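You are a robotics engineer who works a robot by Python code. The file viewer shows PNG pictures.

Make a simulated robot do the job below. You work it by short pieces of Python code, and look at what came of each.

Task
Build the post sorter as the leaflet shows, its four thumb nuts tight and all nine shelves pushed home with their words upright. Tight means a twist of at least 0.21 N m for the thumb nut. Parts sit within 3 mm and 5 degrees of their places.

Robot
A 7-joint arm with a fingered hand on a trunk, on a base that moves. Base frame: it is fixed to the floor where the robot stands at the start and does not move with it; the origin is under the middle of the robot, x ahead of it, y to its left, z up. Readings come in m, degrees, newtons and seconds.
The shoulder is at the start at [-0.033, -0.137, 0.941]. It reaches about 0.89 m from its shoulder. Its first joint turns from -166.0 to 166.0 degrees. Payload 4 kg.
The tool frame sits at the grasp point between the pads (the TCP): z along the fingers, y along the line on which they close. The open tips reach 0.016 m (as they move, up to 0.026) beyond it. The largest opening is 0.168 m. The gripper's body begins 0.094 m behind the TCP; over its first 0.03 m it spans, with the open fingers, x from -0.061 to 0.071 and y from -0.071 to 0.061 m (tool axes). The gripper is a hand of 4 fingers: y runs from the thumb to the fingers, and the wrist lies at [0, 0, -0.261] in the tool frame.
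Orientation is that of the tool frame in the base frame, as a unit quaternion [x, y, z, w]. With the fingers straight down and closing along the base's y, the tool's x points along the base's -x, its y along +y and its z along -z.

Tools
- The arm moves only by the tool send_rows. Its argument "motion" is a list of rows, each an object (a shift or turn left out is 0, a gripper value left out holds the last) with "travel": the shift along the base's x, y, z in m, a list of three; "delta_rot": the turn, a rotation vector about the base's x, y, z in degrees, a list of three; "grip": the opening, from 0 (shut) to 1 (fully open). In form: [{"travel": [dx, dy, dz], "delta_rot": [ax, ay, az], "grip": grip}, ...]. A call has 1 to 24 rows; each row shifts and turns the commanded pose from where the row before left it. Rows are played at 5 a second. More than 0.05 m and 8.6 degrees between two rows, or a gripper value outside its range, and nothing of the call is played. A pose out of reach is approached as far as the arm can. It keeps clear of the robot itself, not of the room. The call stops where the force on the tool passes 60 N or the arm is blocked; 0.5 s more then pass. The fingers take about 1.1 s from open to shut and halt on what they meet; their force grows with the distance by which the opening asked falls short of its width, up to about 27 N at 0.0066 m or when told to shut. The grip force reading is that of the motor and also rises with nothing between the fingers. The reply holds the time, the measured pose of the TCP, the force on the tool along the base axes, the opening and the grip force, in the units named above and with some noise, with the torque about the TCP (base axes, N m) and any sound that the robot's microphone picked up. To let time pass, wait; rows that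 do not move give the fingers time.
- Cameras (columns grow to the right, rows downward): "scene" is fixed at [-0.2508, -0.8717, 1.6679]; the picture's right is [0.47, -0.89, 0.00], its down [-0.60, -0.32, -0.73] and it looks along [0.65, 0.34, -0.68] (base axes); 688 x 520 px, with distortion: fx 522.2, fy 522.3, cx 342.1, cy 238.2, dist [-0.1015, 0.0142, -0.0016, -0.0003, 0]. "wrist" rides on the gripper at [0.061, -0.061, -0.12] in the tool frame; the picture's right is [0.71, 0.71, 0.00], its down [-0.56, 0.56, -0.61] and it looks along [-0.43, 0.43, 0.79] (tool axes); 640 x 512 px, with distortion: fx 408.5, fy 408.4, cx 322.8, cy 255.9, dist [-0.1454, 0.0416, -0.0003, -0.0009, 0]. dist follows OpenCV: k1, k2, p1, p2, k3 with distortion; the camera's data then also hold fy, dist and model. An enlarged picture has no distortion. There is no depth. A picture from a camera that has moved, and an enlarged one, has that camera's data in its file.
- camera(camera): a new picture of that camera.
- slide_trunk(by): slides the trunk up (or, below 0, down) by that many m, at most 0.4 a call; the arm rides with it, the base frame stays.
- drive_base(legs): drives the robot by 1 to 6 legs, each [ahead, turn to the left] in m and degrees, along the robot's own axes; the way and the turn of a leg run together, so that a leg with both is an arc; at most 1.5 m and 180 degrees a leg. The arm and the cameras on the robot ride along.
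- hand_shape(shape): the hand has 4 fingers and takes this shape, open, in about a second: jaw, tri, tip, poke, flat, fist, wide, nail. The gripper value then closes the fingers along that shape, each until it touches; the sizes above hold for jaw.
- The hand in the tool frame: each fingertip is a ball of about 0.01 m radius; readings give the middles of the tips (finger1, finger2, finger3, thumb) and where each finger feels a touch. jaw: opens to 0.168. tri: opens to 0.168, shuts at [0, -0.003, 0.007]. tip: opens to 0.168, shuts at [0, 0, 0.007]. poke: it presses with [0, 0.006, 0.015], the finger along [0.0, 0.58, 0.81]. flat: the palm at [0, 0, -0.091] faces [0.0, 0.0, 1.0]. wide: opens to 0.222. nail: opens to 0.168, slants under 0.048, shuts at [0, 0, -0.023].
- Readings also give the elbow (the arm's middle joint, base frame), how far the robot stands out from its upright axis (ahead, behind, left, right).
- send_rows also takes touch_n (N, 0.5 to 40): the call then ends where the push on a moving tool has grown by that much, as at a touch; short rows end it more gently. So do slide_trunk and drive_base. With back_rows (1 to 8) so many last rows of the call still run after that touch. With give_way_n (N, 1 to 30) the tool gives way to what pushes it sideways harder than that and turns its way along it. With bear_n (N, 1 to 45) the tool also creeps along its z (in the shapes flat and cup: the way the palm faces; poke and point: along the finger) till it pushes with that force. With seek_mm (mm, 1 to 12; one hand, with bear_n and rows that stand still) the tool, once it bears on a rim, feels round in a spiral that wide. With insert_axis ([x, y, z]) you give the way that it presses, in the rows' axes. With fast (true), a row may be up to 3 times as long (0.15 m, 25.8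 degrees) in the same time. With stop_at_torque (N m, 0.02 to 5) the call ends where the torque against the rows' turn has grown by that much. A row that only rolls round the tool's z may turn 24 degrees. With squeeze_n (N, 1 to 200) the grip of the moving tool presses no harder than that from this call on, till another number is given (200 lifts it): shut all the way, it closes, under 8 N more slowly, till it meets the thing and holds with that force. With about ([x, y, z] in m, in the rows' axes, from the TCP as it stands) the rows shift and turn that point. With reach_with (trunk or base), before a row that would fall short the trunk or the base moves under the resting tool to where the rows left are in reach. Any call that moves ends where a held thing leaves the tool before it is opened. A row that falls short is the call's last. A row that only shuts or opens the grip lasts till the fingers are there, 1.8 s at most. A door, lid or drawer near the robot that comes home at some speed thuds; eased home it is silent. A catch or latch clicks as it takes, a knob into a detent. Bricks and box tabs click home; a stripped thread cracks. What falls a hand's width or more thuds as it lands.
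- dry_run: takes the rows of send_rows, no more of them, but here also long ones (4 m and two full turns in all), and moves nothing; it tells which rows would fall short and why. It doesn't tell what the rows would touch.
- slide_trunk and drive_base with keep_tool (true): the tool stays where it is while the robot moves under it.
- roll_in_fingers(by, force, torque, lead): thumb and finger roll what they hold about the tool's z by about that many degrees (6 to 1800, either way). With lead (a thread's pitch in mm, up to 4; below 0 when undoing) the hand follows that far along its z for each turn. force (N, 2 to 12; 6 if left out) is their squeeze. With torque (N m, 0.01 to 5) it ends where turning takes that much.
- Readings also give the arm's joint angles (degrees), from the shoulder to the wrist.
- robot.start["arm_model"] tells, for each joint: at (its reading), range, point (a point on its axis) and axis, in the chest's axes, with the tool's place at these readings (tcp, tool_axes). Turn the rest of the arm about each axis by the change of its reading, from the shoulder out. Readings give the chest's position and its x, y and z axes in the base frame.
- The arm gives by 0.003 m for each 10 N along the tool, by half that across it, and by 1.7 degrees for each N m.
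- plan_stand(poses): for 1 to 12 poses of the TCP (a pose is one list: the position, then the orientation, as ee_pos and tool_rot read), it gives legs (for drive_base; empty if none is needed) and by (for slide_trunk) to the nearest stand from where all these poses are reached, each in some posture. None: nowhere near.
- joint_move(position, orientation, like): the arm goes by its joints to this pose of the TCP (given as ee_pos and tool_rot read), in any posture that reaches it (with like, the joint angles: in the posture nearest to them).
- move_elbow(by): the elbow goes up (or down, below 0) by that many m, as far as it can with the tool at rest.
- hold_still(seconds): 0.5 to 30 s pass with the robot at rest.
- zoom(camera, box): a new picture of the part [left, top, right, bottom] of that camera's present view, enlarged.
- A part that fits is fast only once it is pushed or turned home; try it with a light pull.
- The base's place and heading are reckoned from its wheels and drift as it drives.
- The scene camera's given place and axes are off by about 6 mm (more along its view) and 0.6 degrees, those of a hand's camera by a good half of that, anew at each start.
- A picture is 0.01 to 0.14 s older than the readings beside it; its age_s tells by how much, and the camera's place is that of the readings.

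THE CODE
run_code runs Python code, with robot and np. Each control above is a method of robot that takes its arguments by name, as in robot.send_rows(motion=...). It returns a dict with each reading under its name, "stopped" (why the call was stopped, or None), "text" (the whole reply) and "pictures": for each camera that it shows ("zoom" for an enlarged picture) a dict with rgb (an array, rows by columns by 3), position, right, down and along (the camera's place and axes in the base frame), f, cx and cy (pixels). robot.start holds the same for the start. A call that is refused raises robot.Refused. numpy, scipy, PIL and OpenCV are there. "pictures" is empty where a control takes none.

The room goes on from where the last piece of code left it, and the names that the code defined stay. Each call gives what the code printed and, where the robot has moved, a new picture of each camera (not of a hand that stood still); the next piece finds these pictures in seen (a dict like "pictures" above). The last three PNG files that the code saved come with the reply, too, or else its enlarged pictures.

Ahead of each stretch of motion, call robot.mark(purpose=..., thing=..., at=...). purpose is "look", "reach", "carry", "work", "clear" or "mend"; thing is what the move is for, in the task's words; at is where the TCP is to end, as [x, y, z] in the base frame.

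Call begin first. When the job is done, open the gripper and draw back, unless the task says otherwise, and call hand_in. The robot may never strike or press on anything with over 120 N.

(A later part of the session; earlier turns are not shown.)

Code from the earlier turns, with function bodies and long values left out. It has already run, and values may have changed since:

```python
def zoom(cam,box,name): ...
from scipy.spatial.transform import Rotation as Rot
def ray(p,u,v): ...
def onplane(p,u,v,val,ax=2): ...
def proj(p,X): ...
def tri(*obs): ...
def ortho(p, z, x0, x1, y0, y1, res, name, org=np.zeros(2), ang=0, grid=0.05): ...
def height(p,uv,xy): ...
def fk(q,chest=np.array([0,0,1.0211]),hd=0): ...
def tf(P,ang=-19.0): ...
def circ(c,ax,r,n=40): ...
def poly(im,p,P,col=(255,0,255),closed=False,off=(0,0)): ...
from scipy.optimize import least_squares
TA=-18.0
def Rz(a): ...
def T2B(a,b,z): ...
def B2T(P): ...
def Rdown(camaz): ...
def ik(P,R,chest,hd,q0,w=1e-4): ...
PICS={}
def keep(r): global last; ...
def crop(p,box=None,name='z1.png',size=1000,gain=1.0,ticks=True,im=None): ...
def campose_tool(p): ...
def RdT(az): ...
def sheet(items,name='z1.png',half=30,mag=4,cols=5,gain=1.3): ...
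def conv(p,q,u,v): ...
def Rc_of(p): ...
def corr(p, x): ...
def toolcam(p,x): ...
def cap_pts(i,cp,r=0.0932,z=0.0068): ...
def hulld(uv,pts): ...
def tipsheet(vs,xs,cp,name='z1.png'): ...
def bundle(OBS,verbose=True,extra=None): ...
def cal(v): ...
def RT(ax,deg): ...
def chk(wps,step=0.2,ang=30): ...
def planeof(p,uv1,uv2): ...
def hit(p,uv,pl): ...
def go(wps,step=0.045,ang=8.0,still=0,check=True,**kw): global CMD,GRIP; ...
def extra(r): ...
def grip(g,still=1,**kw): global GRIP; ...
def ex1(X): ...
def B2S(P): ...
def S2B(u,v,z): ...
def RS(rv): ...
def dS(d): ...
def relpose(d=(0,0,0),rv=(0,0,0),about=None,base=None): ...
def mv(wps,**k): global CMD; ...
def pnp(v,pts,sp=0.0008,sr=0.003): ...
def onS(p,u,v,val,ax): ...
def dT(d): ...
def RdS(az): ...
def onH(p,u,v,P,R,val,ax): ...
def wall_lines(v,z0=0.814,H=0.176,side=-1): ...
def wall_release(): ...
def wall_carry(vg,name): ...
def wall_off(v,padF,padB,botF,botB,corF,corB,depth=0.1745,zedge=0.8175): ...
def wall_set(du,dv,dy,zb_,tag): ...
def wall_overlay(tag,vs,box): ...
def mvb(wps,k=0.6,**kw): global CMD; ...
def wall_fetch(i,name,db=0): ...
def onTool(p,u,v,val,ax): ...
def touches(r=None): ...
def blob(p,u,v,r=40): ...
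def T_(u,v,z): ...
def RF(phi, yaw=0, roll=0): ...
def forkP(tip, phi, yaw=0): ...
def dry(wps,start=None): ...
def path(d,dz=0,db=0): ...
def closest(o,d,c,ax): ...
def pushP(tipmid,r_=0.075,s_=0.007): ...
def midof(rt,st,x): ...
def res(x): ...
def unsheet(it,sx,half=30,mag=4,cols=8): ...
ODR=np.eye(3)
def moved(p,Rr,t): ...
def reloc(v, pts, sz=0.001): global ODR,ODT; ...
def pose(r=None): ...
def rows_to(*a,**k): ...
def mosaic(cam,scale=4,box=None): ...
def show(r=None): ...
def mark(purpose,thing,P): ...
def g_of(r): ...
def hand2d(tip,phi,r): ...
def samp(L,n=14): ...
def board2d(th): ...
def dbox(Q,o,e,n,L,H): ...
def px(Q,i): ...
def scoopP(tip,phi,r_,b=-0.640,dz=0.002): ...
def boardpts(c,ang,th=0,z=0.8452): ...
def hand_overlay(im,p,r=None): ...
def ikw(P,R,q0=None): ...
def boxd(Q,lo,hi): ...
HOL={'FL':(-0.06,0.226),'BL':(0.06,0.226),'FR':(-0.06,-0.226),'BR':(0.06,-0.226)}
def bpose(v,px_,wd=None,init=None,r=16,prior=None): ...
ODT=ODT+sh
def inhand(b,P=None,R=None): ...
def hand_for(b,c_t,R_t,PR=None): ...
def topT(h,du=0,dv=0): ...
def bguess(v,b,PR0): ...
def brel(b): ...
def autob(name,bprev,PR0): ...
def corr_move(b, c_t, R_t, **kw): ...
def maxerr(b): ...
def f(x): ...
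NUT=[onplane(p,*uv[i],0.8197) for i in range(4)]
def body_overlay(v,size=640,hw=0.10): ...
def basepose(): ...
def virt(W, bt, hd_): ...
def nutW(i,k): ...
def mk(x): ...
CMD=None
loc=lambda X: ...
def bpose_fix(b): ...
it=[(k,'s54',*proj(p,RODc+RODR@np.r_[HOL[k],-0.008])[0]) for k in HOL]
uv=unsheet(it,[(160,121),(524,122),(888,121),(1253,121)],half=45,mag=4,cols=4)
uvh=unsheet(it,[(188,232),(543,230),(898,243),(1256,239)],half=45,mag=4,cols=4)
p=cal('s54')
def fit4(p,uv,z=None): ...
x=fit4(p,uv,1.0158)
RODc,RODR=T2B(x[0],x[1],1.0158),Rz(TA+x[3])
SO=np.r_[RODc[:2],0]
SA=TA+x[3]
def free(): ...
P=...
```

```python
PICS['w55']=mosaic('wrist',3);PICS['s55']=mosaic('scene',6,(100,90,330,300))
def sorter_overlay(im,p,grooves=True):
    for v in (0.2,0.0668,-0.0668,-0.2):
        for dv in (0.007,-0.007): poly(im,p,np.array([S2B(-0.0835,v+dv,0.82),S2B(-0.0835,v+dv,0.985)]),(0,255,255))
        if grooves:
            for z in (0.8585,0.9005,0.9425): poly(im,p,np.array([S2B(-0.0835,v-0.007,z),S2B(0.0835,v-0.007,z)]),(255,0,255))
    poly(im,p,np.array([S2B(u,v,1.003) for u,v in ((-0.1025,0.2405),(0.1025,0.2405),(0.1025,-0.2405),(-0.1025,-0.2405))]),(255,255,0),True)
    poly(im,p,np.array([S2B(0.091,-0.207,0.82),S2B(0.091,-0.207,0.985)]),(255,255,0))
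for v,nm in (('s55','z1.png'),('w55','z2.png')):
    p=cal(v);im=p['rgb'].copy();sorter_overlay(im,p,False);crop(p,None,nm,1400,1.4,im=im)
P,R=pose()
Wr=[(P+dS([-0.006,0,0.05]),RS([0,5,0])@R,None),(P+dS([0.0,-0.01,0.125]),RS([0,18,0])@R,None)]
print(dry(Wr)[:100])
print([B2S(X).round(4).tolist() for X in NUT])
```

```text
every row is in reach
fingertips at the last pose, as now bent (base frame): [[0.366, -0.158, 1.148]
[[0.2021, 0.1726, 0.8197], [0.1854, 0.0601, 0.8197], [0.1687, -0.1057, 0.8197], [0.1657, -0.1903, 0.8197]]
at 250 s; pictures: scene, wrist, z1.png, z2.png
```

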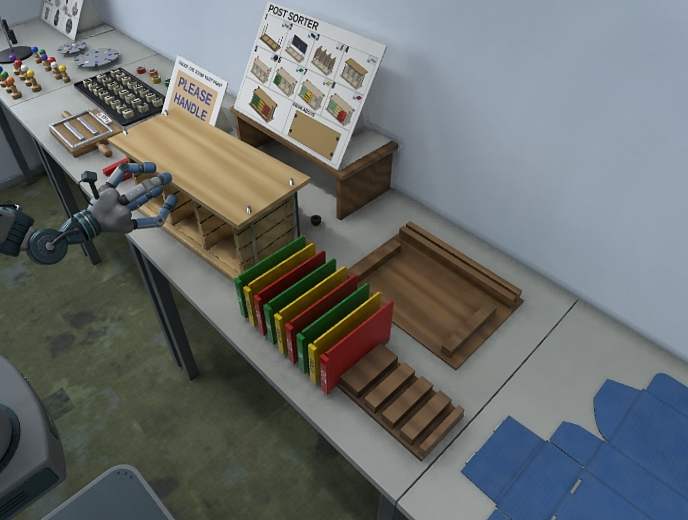

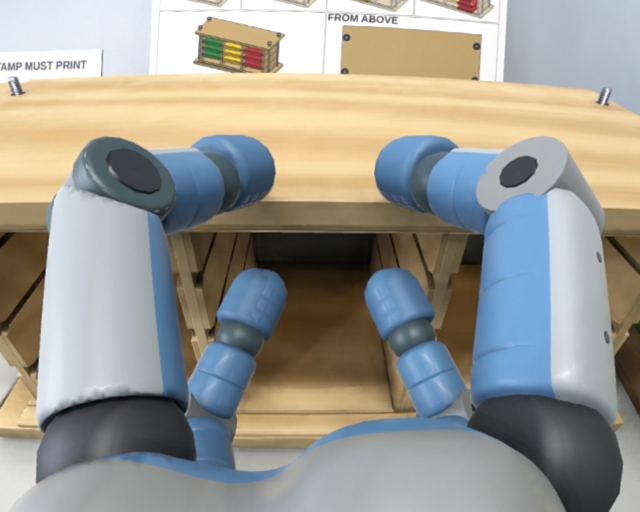

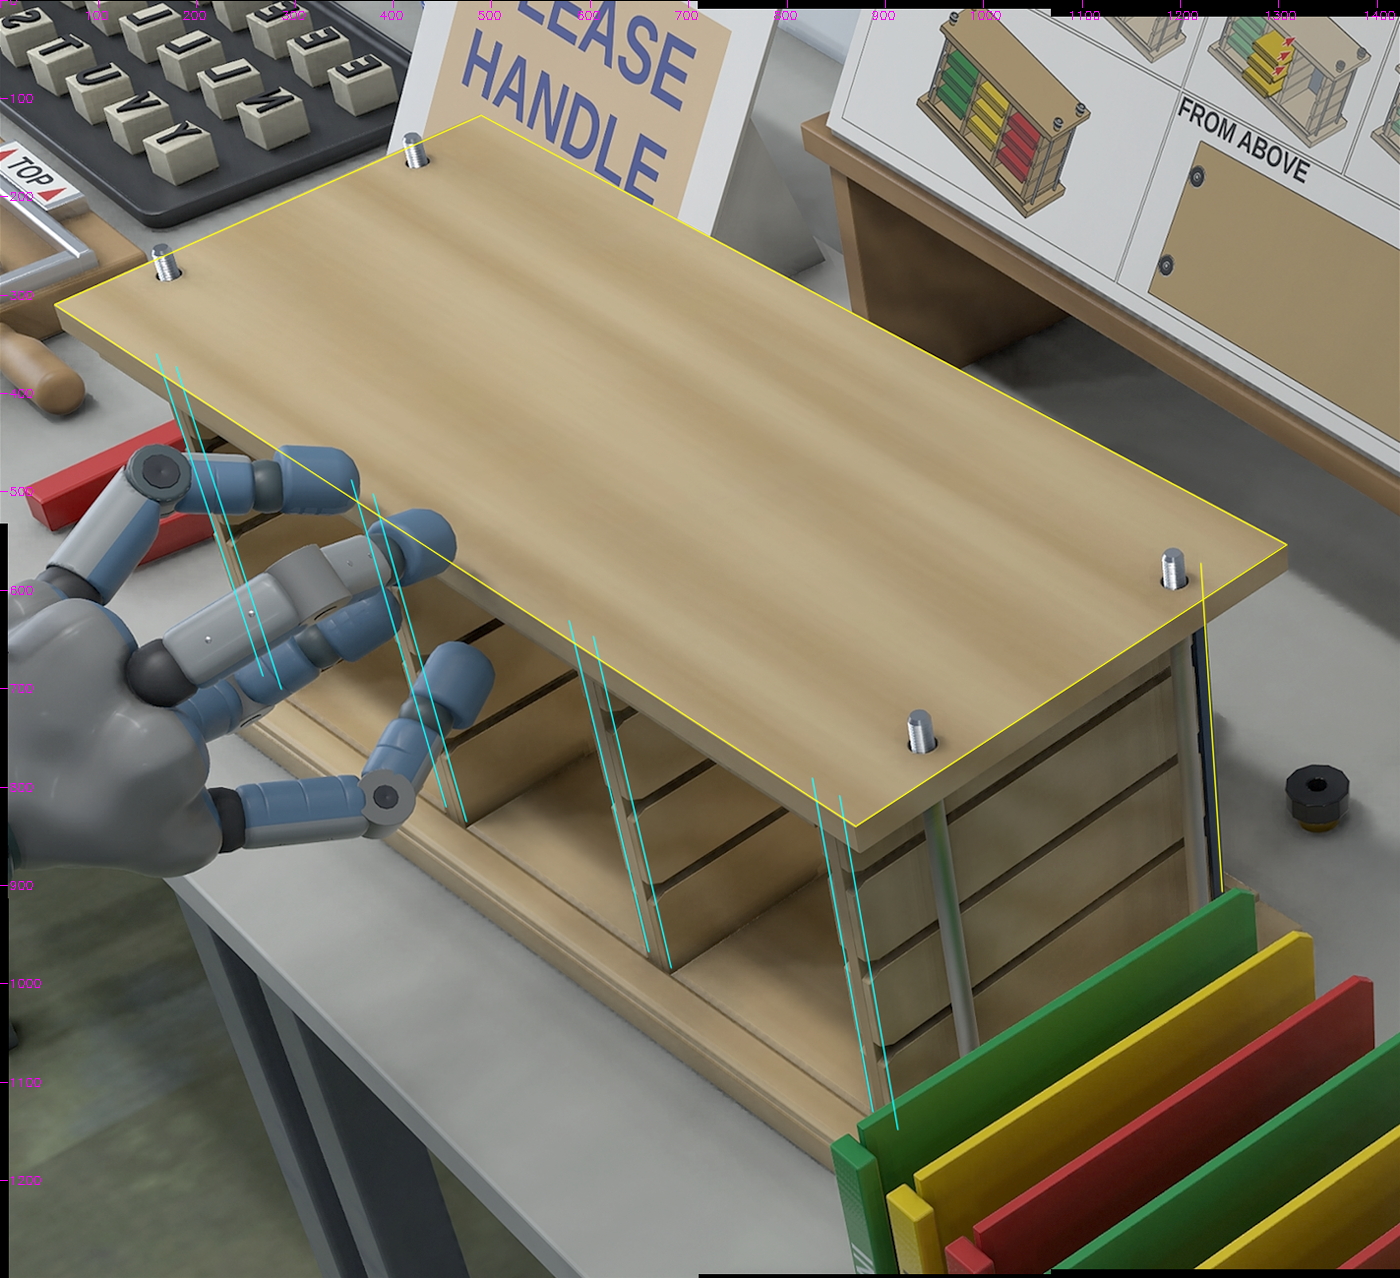

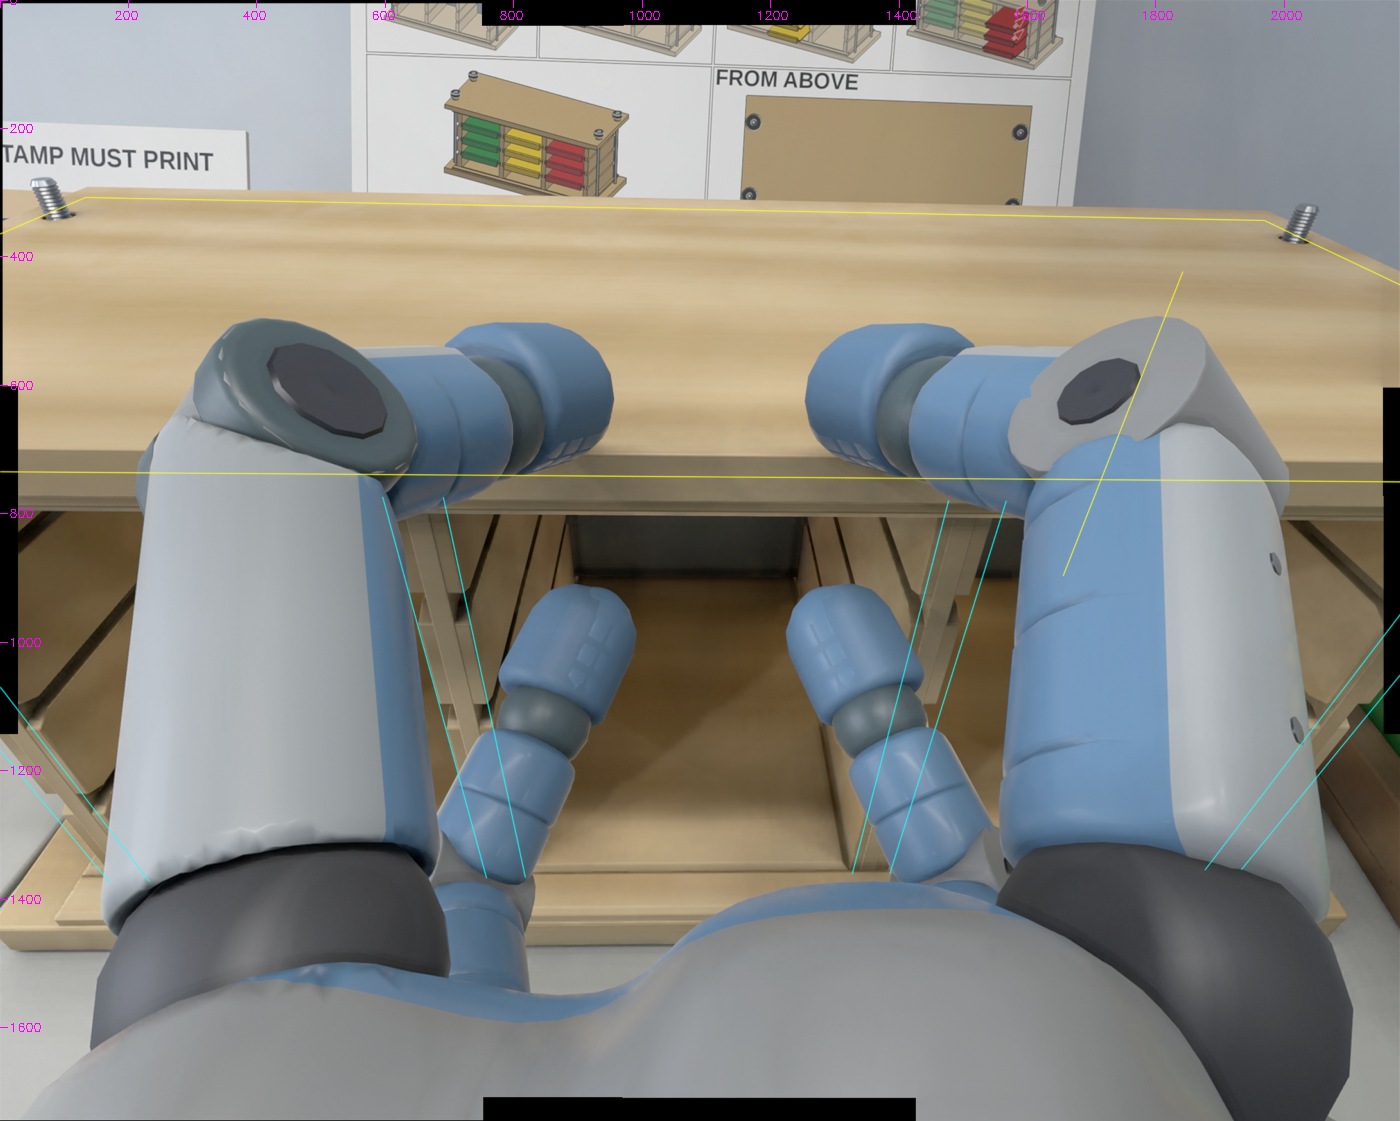

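```python
mark('clear','top board',Wr[-1][0])
r=mv(Wr,step=0.035)
mark('reach','thumb nut',T2B(0.62,0.1,1.12))
r=keep(robot.drive_base(legs=[[0,36.5]],keep_tool=True));show(r);extra(r);CMD=None;print(basepose())
ch=np.array(last['chest position']);hd=last['robot x, y, heading'][2];q0=np.array(last['joint angles'])
Pj,Rj=T2B(0.345,-0.11,1.12),RdS(90)
for j1 in (10,20):
    q1,e,pts=ikw(Pj,Rj,np.array([j1,0,30,70,0,80,60.]));print(q1.round(1),e)
for t in np.linspace(0,1,9):
    p_,R_,pts,_=fk(q0*(1-t)+q1*t,ch,hd);print(round(t,2),B2T(ODR@p_+ODT).round(3),B2T(ODR@R_[:,2]).round(2),'wrist',B2T(ODR@pts[5]+ODT).round(2))
```

```text
t 251.7 stop None T [ 0.3814 -0.0122  1.1231] F [-0.2 -0.2 -0.1] M [ 0.01 -0.01 -0.02] w 0.0589 gf 0.1 q [-118.7, 101.1, 18.6, 104.5, 15.0, -14.1, 141.6] chest z 1.0941
   err mm [-0.7  0.1  1.9] deg [ 0.08 -0.13 -0.14] tips [[0.0382, -0.0004, 0.006], [0.0001, 0.0381, 0.0065], [-0.0381, -0.0001, 0.0063], [0.0007, -0.0392, 0.0062]]
t 257.9 stop None T [ 0.3841 -0.0192  1.1231] F [ 0.5  0.6 -0.1] M [ 0.01 -0.03  0.01] w 0.0589 gf 0.1 q [-95.0, 118.8, 26.0, 93.4, 9.7, -11.0, 138.0] chest z 1.0941
(array([-0.2064, -0.2691]), np.float64(36.32227163124315))
[19.   5.6  7.  83.7 -0.8 89.4 53.2] 2.621027696834638e-07
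[22.7  0.2  6.9 83.8 -0.8 89.3 54.9] 2.442011110088635e-07
0.0 [ 0.384 -0.019  1.123] [ 0.95  0.04 -0.31] wrist [ 0.14 -0.03  1.2 ]
0.12 [0.4   0.008 1.107] [ 0.89  0.05 -0.45] wrist [ 0.17 -0.    1.23]
0.25 [0.414 0.026 1.095] [ 0.81  0.06 -0.59] wrist [0.2  0.01 1.25]
0.38 [0.424 0.033 1.087] [ 0.7   0.07 -0.71] wrist [0.24 0.02 1.27]
0.5 [0.427 0.028 1.083] [ 0.58  0.07 -0.81] wrist [0.28 0.01 1.29]
0.62 [0.422 0.01  1.084] [ 0.45  0.07 -0.89] wrist [ 0.31 -0.01  1.32]
0.75 [ 0.407 -0.021  1.09 ] [ 0.3   0.06 -0.95] wrist [ 0.33 -0.04  1.34]
0.88 [ 0.382 -0.061  1.102] [ 0.15  0.03 -0.99] wrist [ 0.34 -0.07  1.36]
1.0 [ 0.345 -0.11   1.12 ] [-0.  0. -1.] wrist [ 0.34 -0.11  1.38]
at 258 s; pictures: scene, wrist
```

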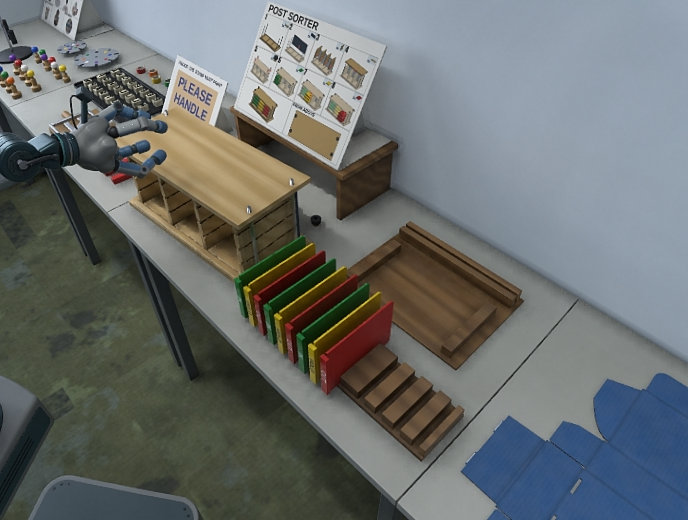

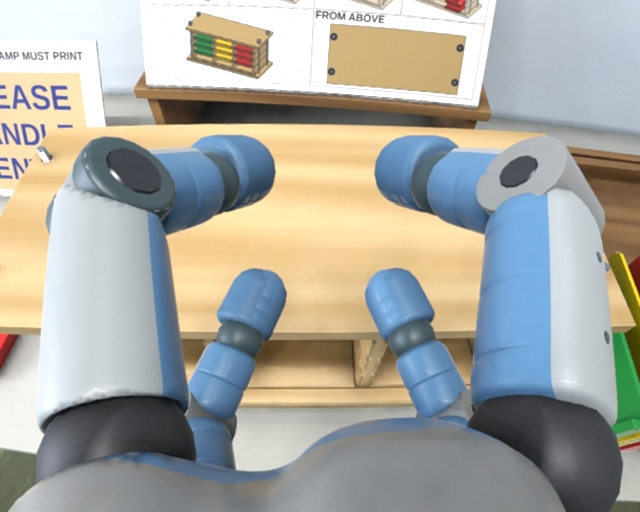

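```python
def jmove(P,R,like):
    global CMD
    r=keep(robot.joint_move(position=(ODR.T@(P-ODT)).tolist(),orientation=Rot.from_matrix(ODR.T@R).as_quat().tolist(),like=[float(x) for x in like]));CMD=None;show(r);extra(r);return r
r=jmove(Pj,Rj,q1)
r=keep(robot.drive_base(legs=[[0.345,0]]));show(r);extra(r);print(basepose());CMD=None
PICS['w56']=mosaic('wrist',3);PICS['s56']=mosaic('scene',4,(90,40,380,300))
for v,nm in (('s56','z1.png'),('w56','z2.png')):
    p=cal(v);im=p['rgb'].copy()
    for k in HOL: poly(im,p,circ(RODc+RODR@np.r_[HOL[k],0],np.array([0,0,1.]),0.003))
    if v[0]=='w':
        for X in NUT: poly(im,p,circ(X,np.array([0,0,1.]),0.0134))
        poly(im,p,np.array([S2B(u,v_,1.003) for u,v_ in ((0.1025,0.1),(0.1025,-0.2405),(-0.1025,-0.2405))]),(255,255,0))
    else: hand_overlay(im,p)
    crop(p,None,nm,1400,1.3,im=im)
```

```text
t 261.6 stop None T [ 0.3449 -0.1096  1.1197] F [ 0.1  0.6 -0.2] M [0.03 0.02 0.01] w 0.0589 gf 0.0 q [21.8, 1.4, 6.9, 83.7, -0.2, 89.4, 54.0] chest z 1.0945
t 263.9 stop None T [0.6174 0.0822 1.12  ] F [ 0.2 -0.3  0. ] M [-0.03 -0.01  0.  ] w 0.0589 gf 0.0 q [21.8, 1.6, 7.0, 83.6, -0.3, 89.5, 54.1] chest z 1.0938
(array([ 0.0597, -0.0705]), np.float64(35.82227163124315))
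at 264 s; pictures: scene, wrist, z1.png, z2.png
```

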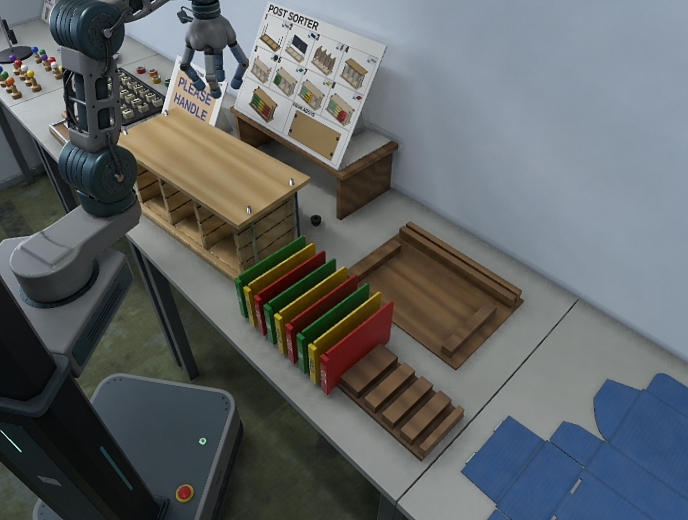

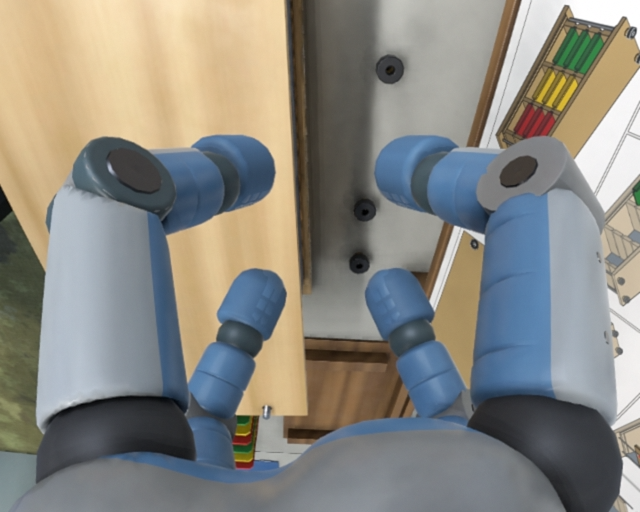

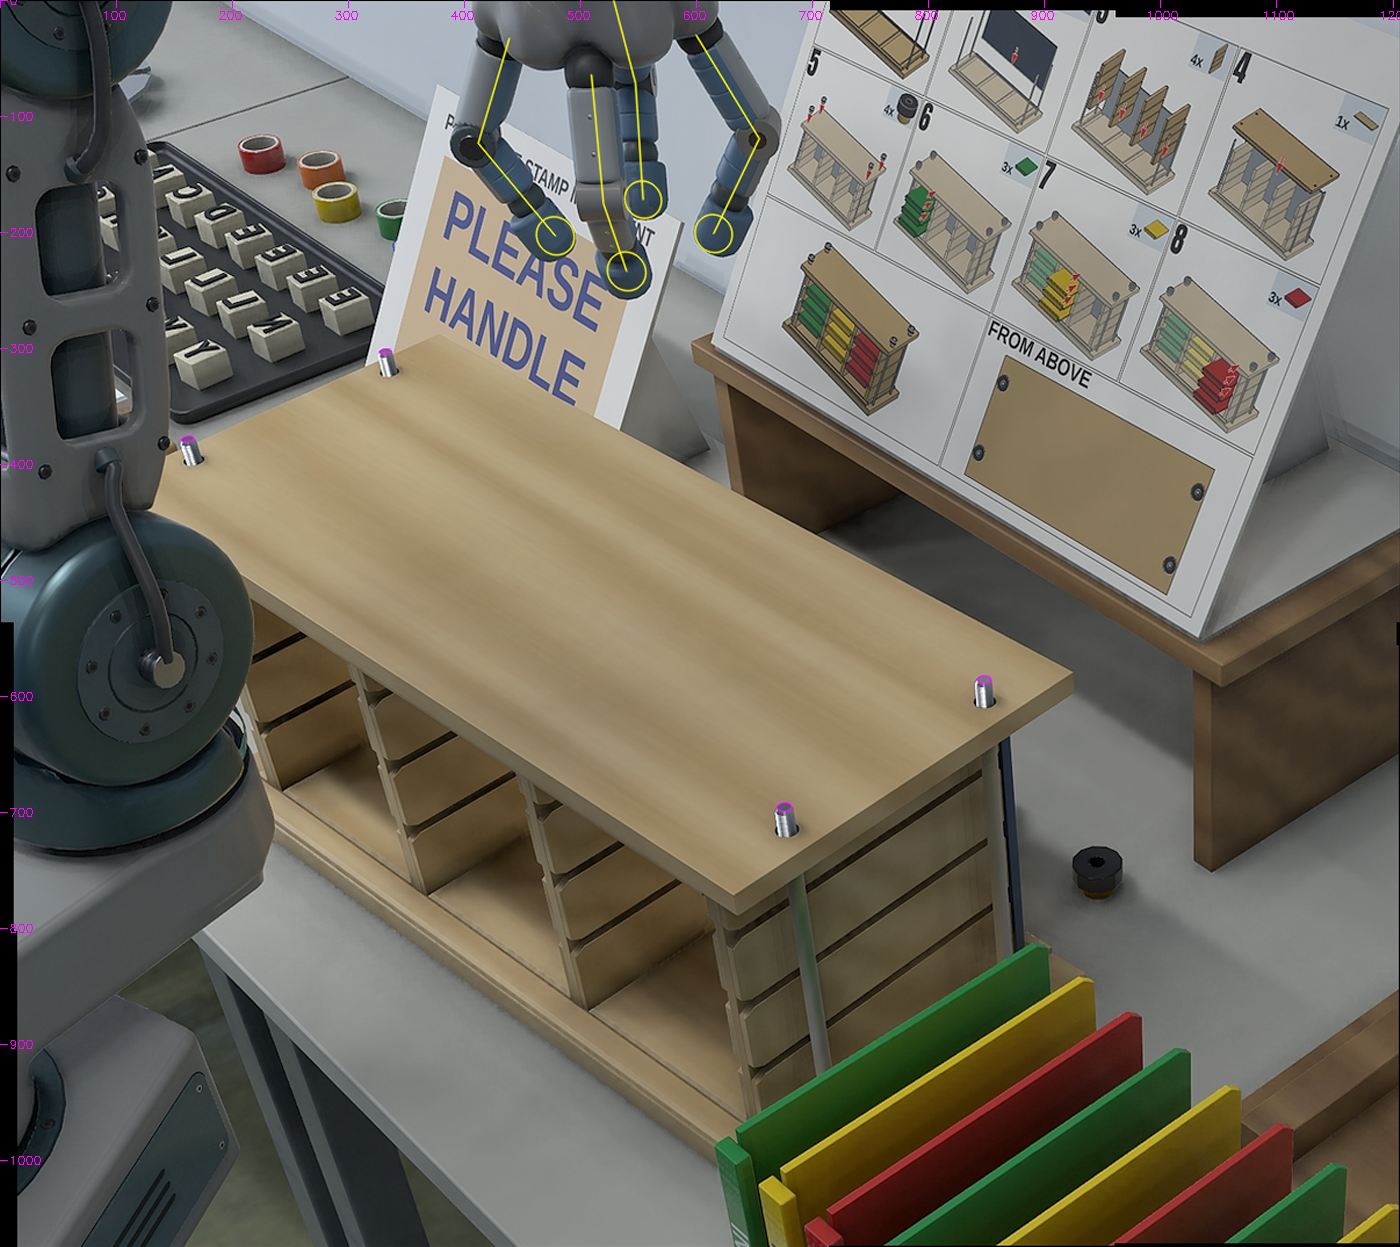

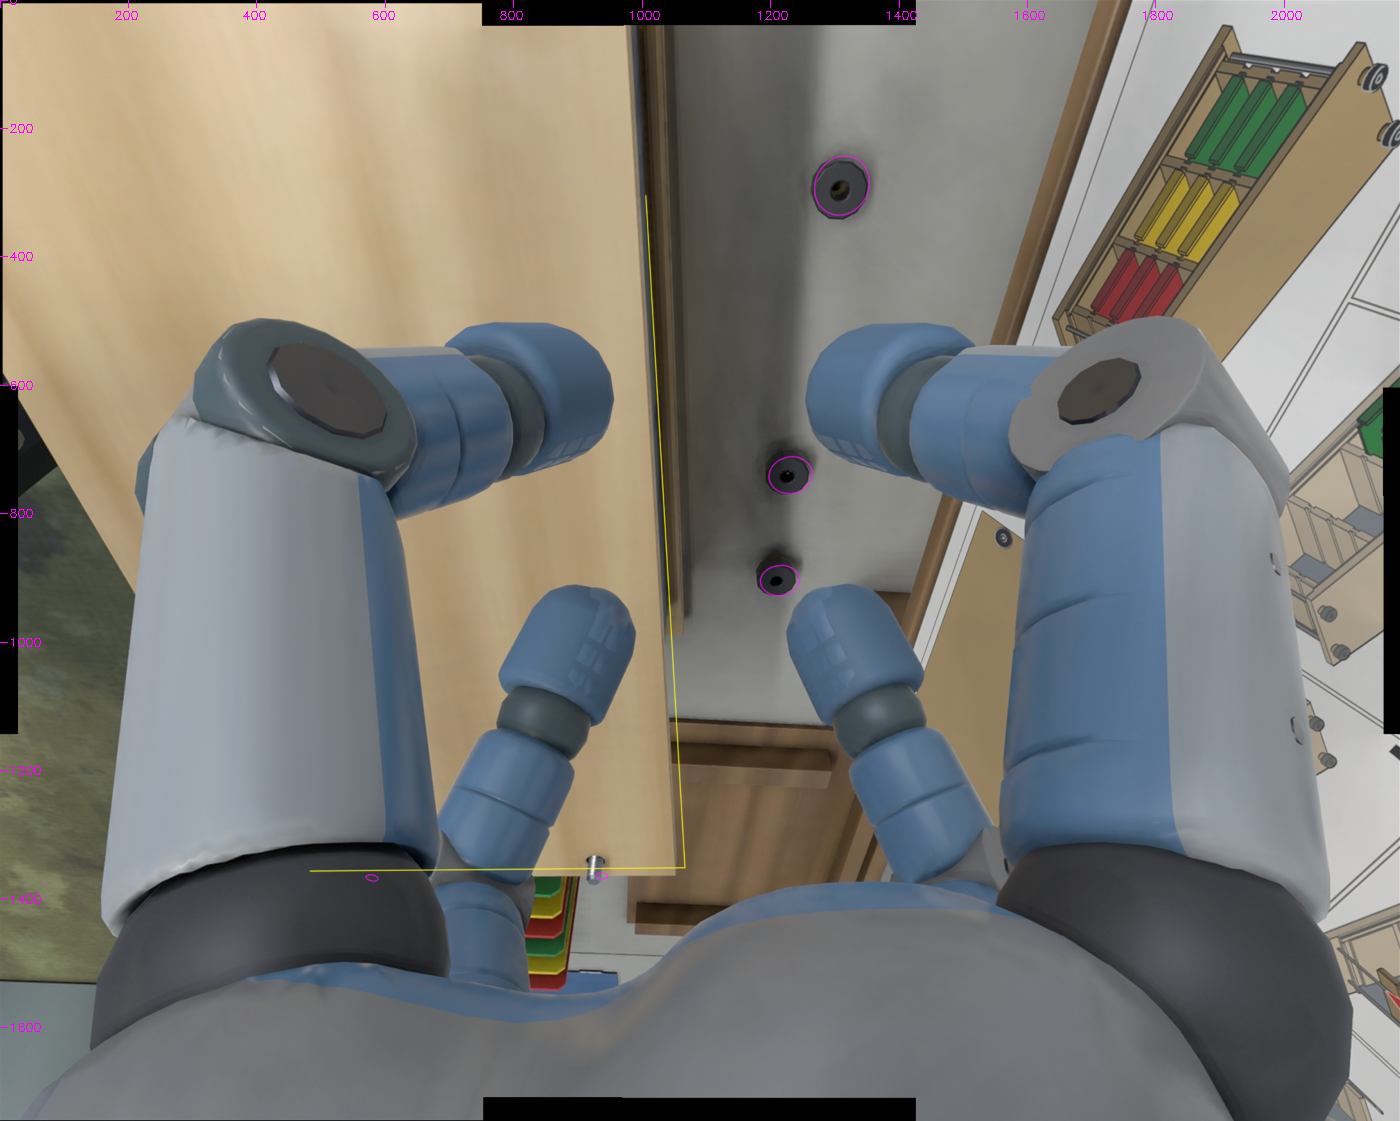

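```python
sw=PICS['w56']['rgb'].shape[1]/1400
it=[(k,'w56',x*sw,y*sw) for k,(x,y) in {'n1':(840,189),'n2':(788,476),'n3':(776,581),'rod':(594,879),'cor':(675,875)}.items()];sheet(it,half=50,mag=3,cols=5,gain=1.8)
p=cal('w56')
for x,y in ((1090,20),(1030,210),(960,440),(930,530)): print([B2T(onplane(p,x*sw,y*sw,z)).round(4) for z in (0.925,)])
crop(p,(1400,0,1900,900),'z2.png',900,1.5)
```

```text
[array([0.7391, 0.1599, 0.925 ])]
[array([0.7379, 0.101 , 0.925 ])]
[array([0.7371, 0.0034, 0.925 ])]
[array([ 0.7354, -0.0467,  0.925 ])]
at 264 s; pictures: z1.png, z2.png
```

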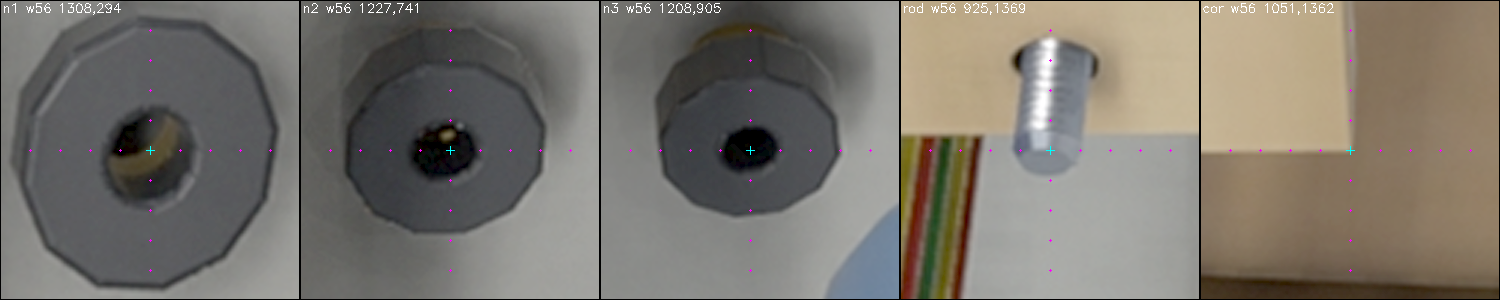

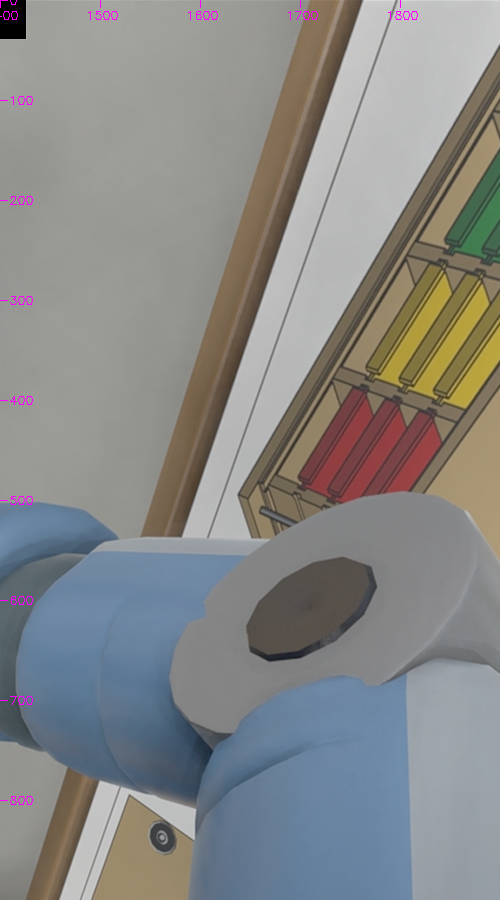

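```python
uv=unsheet(it,[(152,157),(445,150),(749,148),(1049,161),(1350,151)],half=50,mag=3,cols=5)
def rodtip(k): return RODc+RODR@np.r_[HOL[k],0]
pts=[(NUT[1],uv[0]),(NUT[2],uv[1]),(NUT[3],uv[2]),(rodtip('BR'),uv[3]),(S2B(0.1025,-0.2405,1.003),uv[4])]
reloc('w56',pts,sz=0.003);show()
p=cal('w56')
for x,y in ((1730,25),(1620,370),(1565,535),(1465,830)): print('slab top edge',B2T(onplane(p,x,y,0.94)).round(4))
for x,y in ((1703,5),(1600,345),(1545,535)): print('slab low edge',B2T(onplane(p,x,y,0.925)).round(4))
X=NUT[1];Rn=RdT(91)
Wn=[(np.r_[X[:2],1.06]+dT([-0.006,0,0]),Rn,None),(np.r_[X[:2],0.8185]+dT([-0.002,0,0]),Rn,None)]
print(dry(Wn)[:200]);q=None
for w in Wn: q,e,pts_=ikw(w[0],w[1],q);print(q.round(),pts_[2:6].round(2).tolist())
```

```text
shift mm T [ 0.1  0.1 -3.9] yaw deg 0.59 cam [-0.05 -0.01 -0.01] res [ 0.2 -3.1 -0.9  3.8 -1.5  5.1 -1.2 -0.5  2.9 -3.5]
t 263.9 stop None T [0.6184 0.0823 1.1161] F [ 0.2 -0.3  0. ] M [-0.03 -0.01  0.  ] w 0.0589 gf 0.0 q [21.8, 1.6, 7.0, 83.6, -0.3, 89.5, 54.1] chest z 1.0938
slab top edge [0.7376 0.163  0.94  ]
slab top edge [0.7377 0.0975 0.94  ]
slab top edge [0.7372 0.0576 0.94  ]
slab top edge [ 0.7355 -0.034   0.94  ]
slab low edge [0.7371 0.1655 0.925 ]
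slab low edge [0.7374 0.099  0.925 ]
slab low edge [0.7383 0.0514 0.925 ]
every row is in reach
fingertips at the last pose, as now bent (base frame): [[0.707, -0.112, 0.818], [0.691, -0.164, 0.818], [0.64, -0.148, 0.818], [0.655, -0.096, 0.818]]
[23.  2. 20. 77. -0. 83. 56.] [[0.27, 0.0, 1.09], [0.4, 0.02, 1.32], [0.61, 0.07, 1.33], [0.68, 0.08, 1.32]]
[19.  7. 40. 97. -0. 43. 54.] [[0.27, 0.01, 1.09], [0.46, 0.04, 1.27], [0.63, 0.07, 1.13], [0.68, 0.08, 1.08]]
at 264 s; pictures: scene, wrist
```

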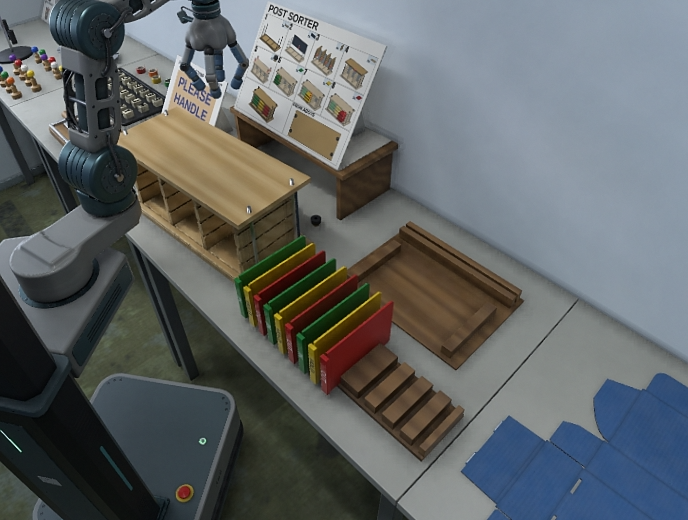

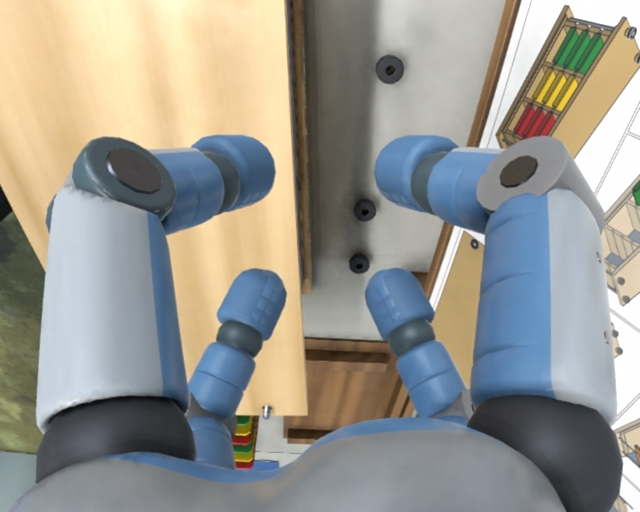

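```python
LEAN={0:7.0,1:3.5,2:2.8,3:4.5}
def Rnut(i,az=91): return RT([0,1,0],-LEAN[i])@RdT(az)
def nut_approach(i,az=91,first=None):
    X=NUT[i];Rn=Rnut(i,az);ab=B2T(X)[:2]
    ax=(0.6065-0.0766*ab[1]+0.736)/2   # middle of the gap
    W=(first or [])+[(T2B(ax+0.001,ab[1],1.05),RdT(az),g_of(0.031)),(T2B(ax+0.001,ab[1],0.95),RT([0,1,0],-LEAN[i]*0.3)@RdT(az),None),(T2B(ab[0]-0.006,ab[1],0.858),Rn,None,0.03)]
    mark('reach','thumb nut',np.r_[X[:2],0.8185])
    return mv(W,step=0.04,still=1)
def nutfit(v,X,name='z1.png'):
    # fit the dark top face's bore and rim in a hand picture
    p=cal(v);u,w=proj(p,X)[0];im=p['rgb'].copy()
    for r_ in (0.0134,0.0039): poly(im,p,circ(X,np.array([0,0,1.]),r_))
    crop(p,(u-220,w-220,u+220,w+220),name,880,1.8,im=im);return u,w
r=nut_approach(1);touches()
PICS['w57']=mosaic('wrist',3);print(nutfit('w57',NUT[1]))
```

```text
t 266.4 stop None T [0.6758 0.0807 0.8587] F [-0.2  0.   0.1] M [ 0.02 -0.03  0.03] w 0.0419 gf 0.0 q [20.9, 4.2, 31.9, 103.8, 0.9, 40.9, 54.7] chest z 1.1008
   err mm [-2.7 -2.   0.7] deg [-0.06 -0.06 -0.04] tips [[0.0301, 0.0002, 0.007], [-0.0005, 0.0298, 0.0067], [-0.0301, -0.0005, 0.0068], [-0.0003, -0.0311, 0.007]]
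  tips T [[0.6972, 0.1022, 0.853], [0.6972, 0.0596, 0.8534], [0.6549, 0.0594, 0.8506], [0.6537, 0.1021, 0.8503]]
(np.float64(1141.9082733201583), np.float64(690.489672878511))
at 266 s; pictures: scene, wrist, z1.png
```

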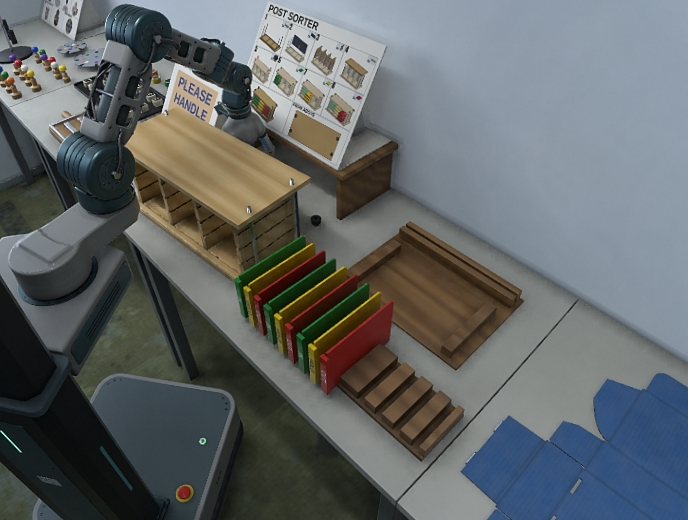

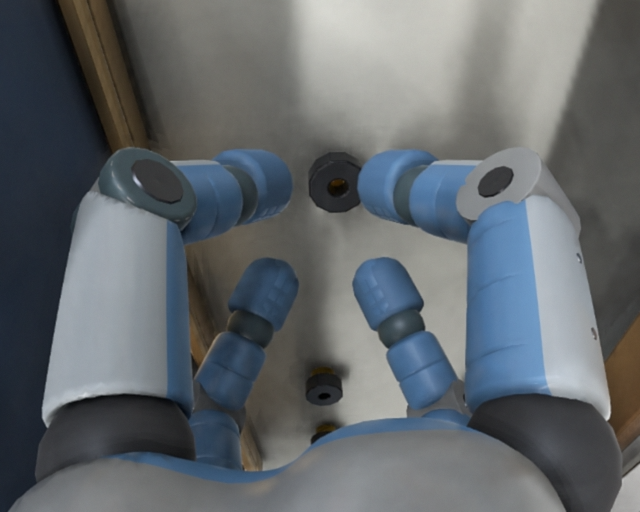

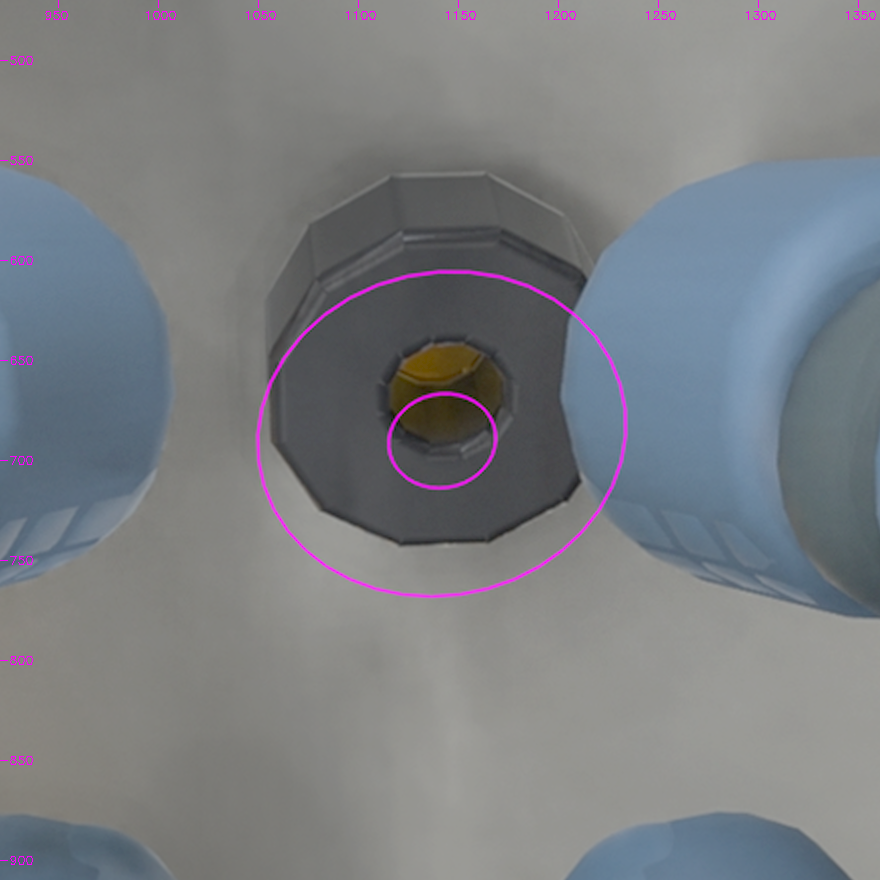

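```python
p=cal('w57');u2,v2=proj(p,NUT[2])[0]
it2=[('n2','w57',u2,v2),('n1','w57',1145.5,668.5)];sheet(it2,half=80,mag=3,cols=2,gain=1.8)
X,e=tri((cal('w56'),*uv[0]),(p,1145.5,668.5));print(B2T(X).round(4),e)
print(B2T(onplane(p,1145.5,668.5,0.8197)).round(4),ODT)
```

```text
[0.6866 0.079  0.8066] [0.0002, 0.0002]
[0.6848 0.0863 0.8197] [ 0.0004 -0.006  -0.0059]
at 266 s; pictures: z1.png
```

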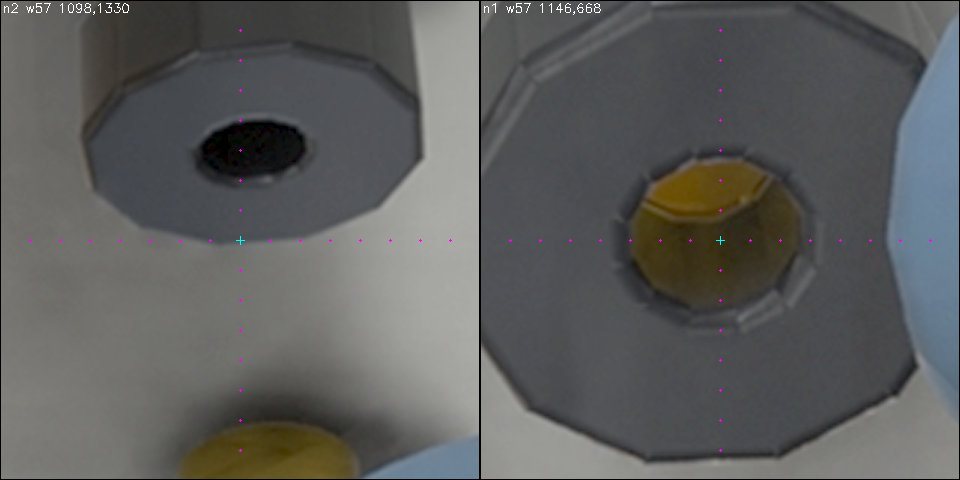

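```python
for z in (0.8197,0.816,0.814,0.812,0.81):
    A=onplane(p,1145.5,668.5,z);B=onplane(p,1103,1300.5,z);w=np.linalg.norm(onplane(p,1165,585,z)-onplane(p,1122,742,z))
    print(z,B2T(A).round(4),B2T(B).round(4),np.linalg.norm(A-B).round(4),np.linalg.norm(NUT[1]-NUT[2]).round(4),'dia',np.linalg.norm(onplane(p,1169,584,z)-onplane(p,1121,742,z)).round(4))
```

```text
0.8197 [0.6848 0.0863 0.8197] [ 0.6815 -0.0722  0.8197] 0.1585 0.1667 dia 0.0259
0.816 [0.6853 0.0842 0.816 ] [ 0.6818 -0.078   0.816 ] 0.1623 0.1667 dia 0.0265
0.814 [0.6855 0.0831 0.814 ] [ 0.682  -0.0811  0.814 ] 0.1643 0.1667 dia 0.0269
0.812 [0.6857 0.082  0.812 ] [ 0.6822 -0.0843  0.812 ] 0.1663 0.1667 dia 0.0272
0.81 [0.686  0.0809 0.81  ] [ 0.6824 -0.0874  0.81  ] 0.1684 0.1667 dia 0.0275
at 266 s; pictures: none, as the robot has not moved
```

```python
def shiftOD(d):
    global ODT,CMD
    ODT=ODT+d
    if CMD is not None: CMD=(CMD[0]+d,CMD[1])
shiftOD(np.array([0,0,0.0059]))
X=T2B(0.6856,0.0827,0.8197);Rn=Rnut(1)
def nut_down(X,Rn):
    Pg=X+[0,0,-0.0075]-Rn[:,2]*0.0068
    return mvb([(Pg+[0,0,0.022]+dT([-0.001,0,0]),Rn,None),(Pg,Rn,None)],step=0.008,touch_n=4)
r=nut_down(X,Rn);touches()
PICS['w58']=mosaic('wrist',3,(160,120,480,380));print(nutfit('w58',X))
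```

```text
t 268.5 stop None T [0.687  0.085  0.8198] F [-0.7 -0.1  1.7] M [0.01 0.07 0.01] w 0.0418 gf 0.0 q [20.8, 4.3, 40.3, 100.2, 0.8, 36.1, 54.8] chest z 1.1009
   ['touch: [-, -, [-0.0309, -0.0058, 0.0177], [-0.0063, -0.0317, 0.0178]]']
   err mm [1.8 2.3 0.8] deg [-0.06 -0.06 -0.04] tips [[0.0301, 0.0002, 0.007], [-0.0005, 0.0298, 0.0067], [-0.0301, -0.0005, 0.0068], [-0.0002, -0.0299, 0.0063]]
  tips T [[0.7084, 0.1065, 0.8141], [0.7084, 0.0639, 0.8145], [0.6661, 0.0637, 0.8117], [0.6658, 0.1057, 0.8122]]
  touch [None, None, [-0.0309, -0.0058, 0.0177], [-0.0063, -0.0317, 0.0178]]
  touch T [[0.6624, 0.0668, 0.8006], [0.6609, 0.1025, 0.8003]]
(np.float64(487.307039963967), np.float64(424.7394276579653))
at 269 s; pictures: scene, wrist, z1.png
```

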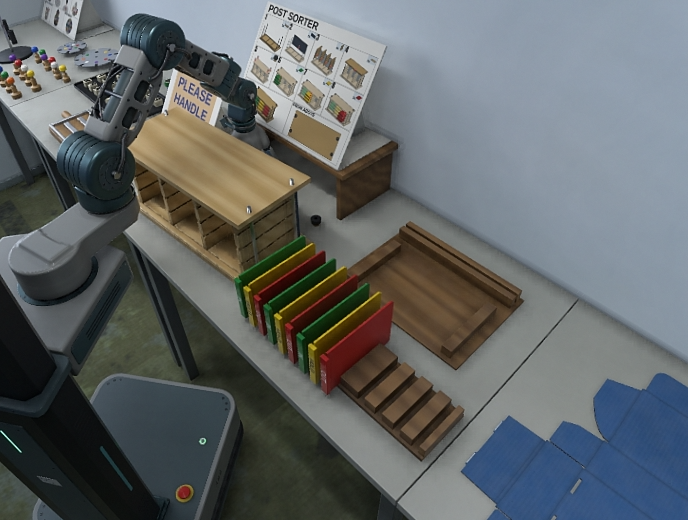

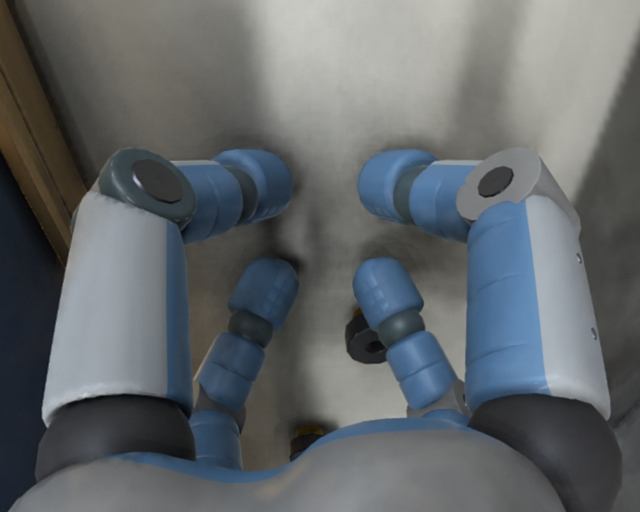

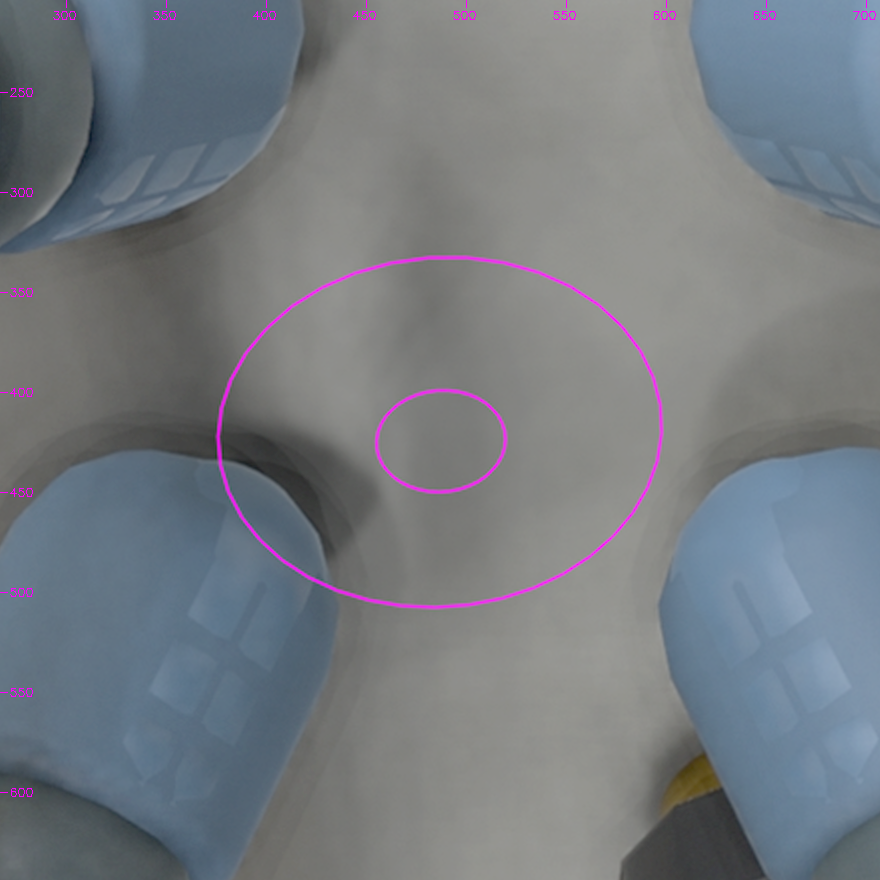

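```python
PICS['w59']=mosaic('wrist',4,(270,270,460,480));p=cal('w59')
crop(p,None,'z1.png',1000,2.0);print(p['rgb'].shape)
PICS['s59']=mosaic('scene',5,(200,110,400,260));crop(PICS['s59'],None,'z2.png',1000,1.4)
```

```text
(897, 836, 3)
at 269 s; pictures: z1.png, z2.png
```

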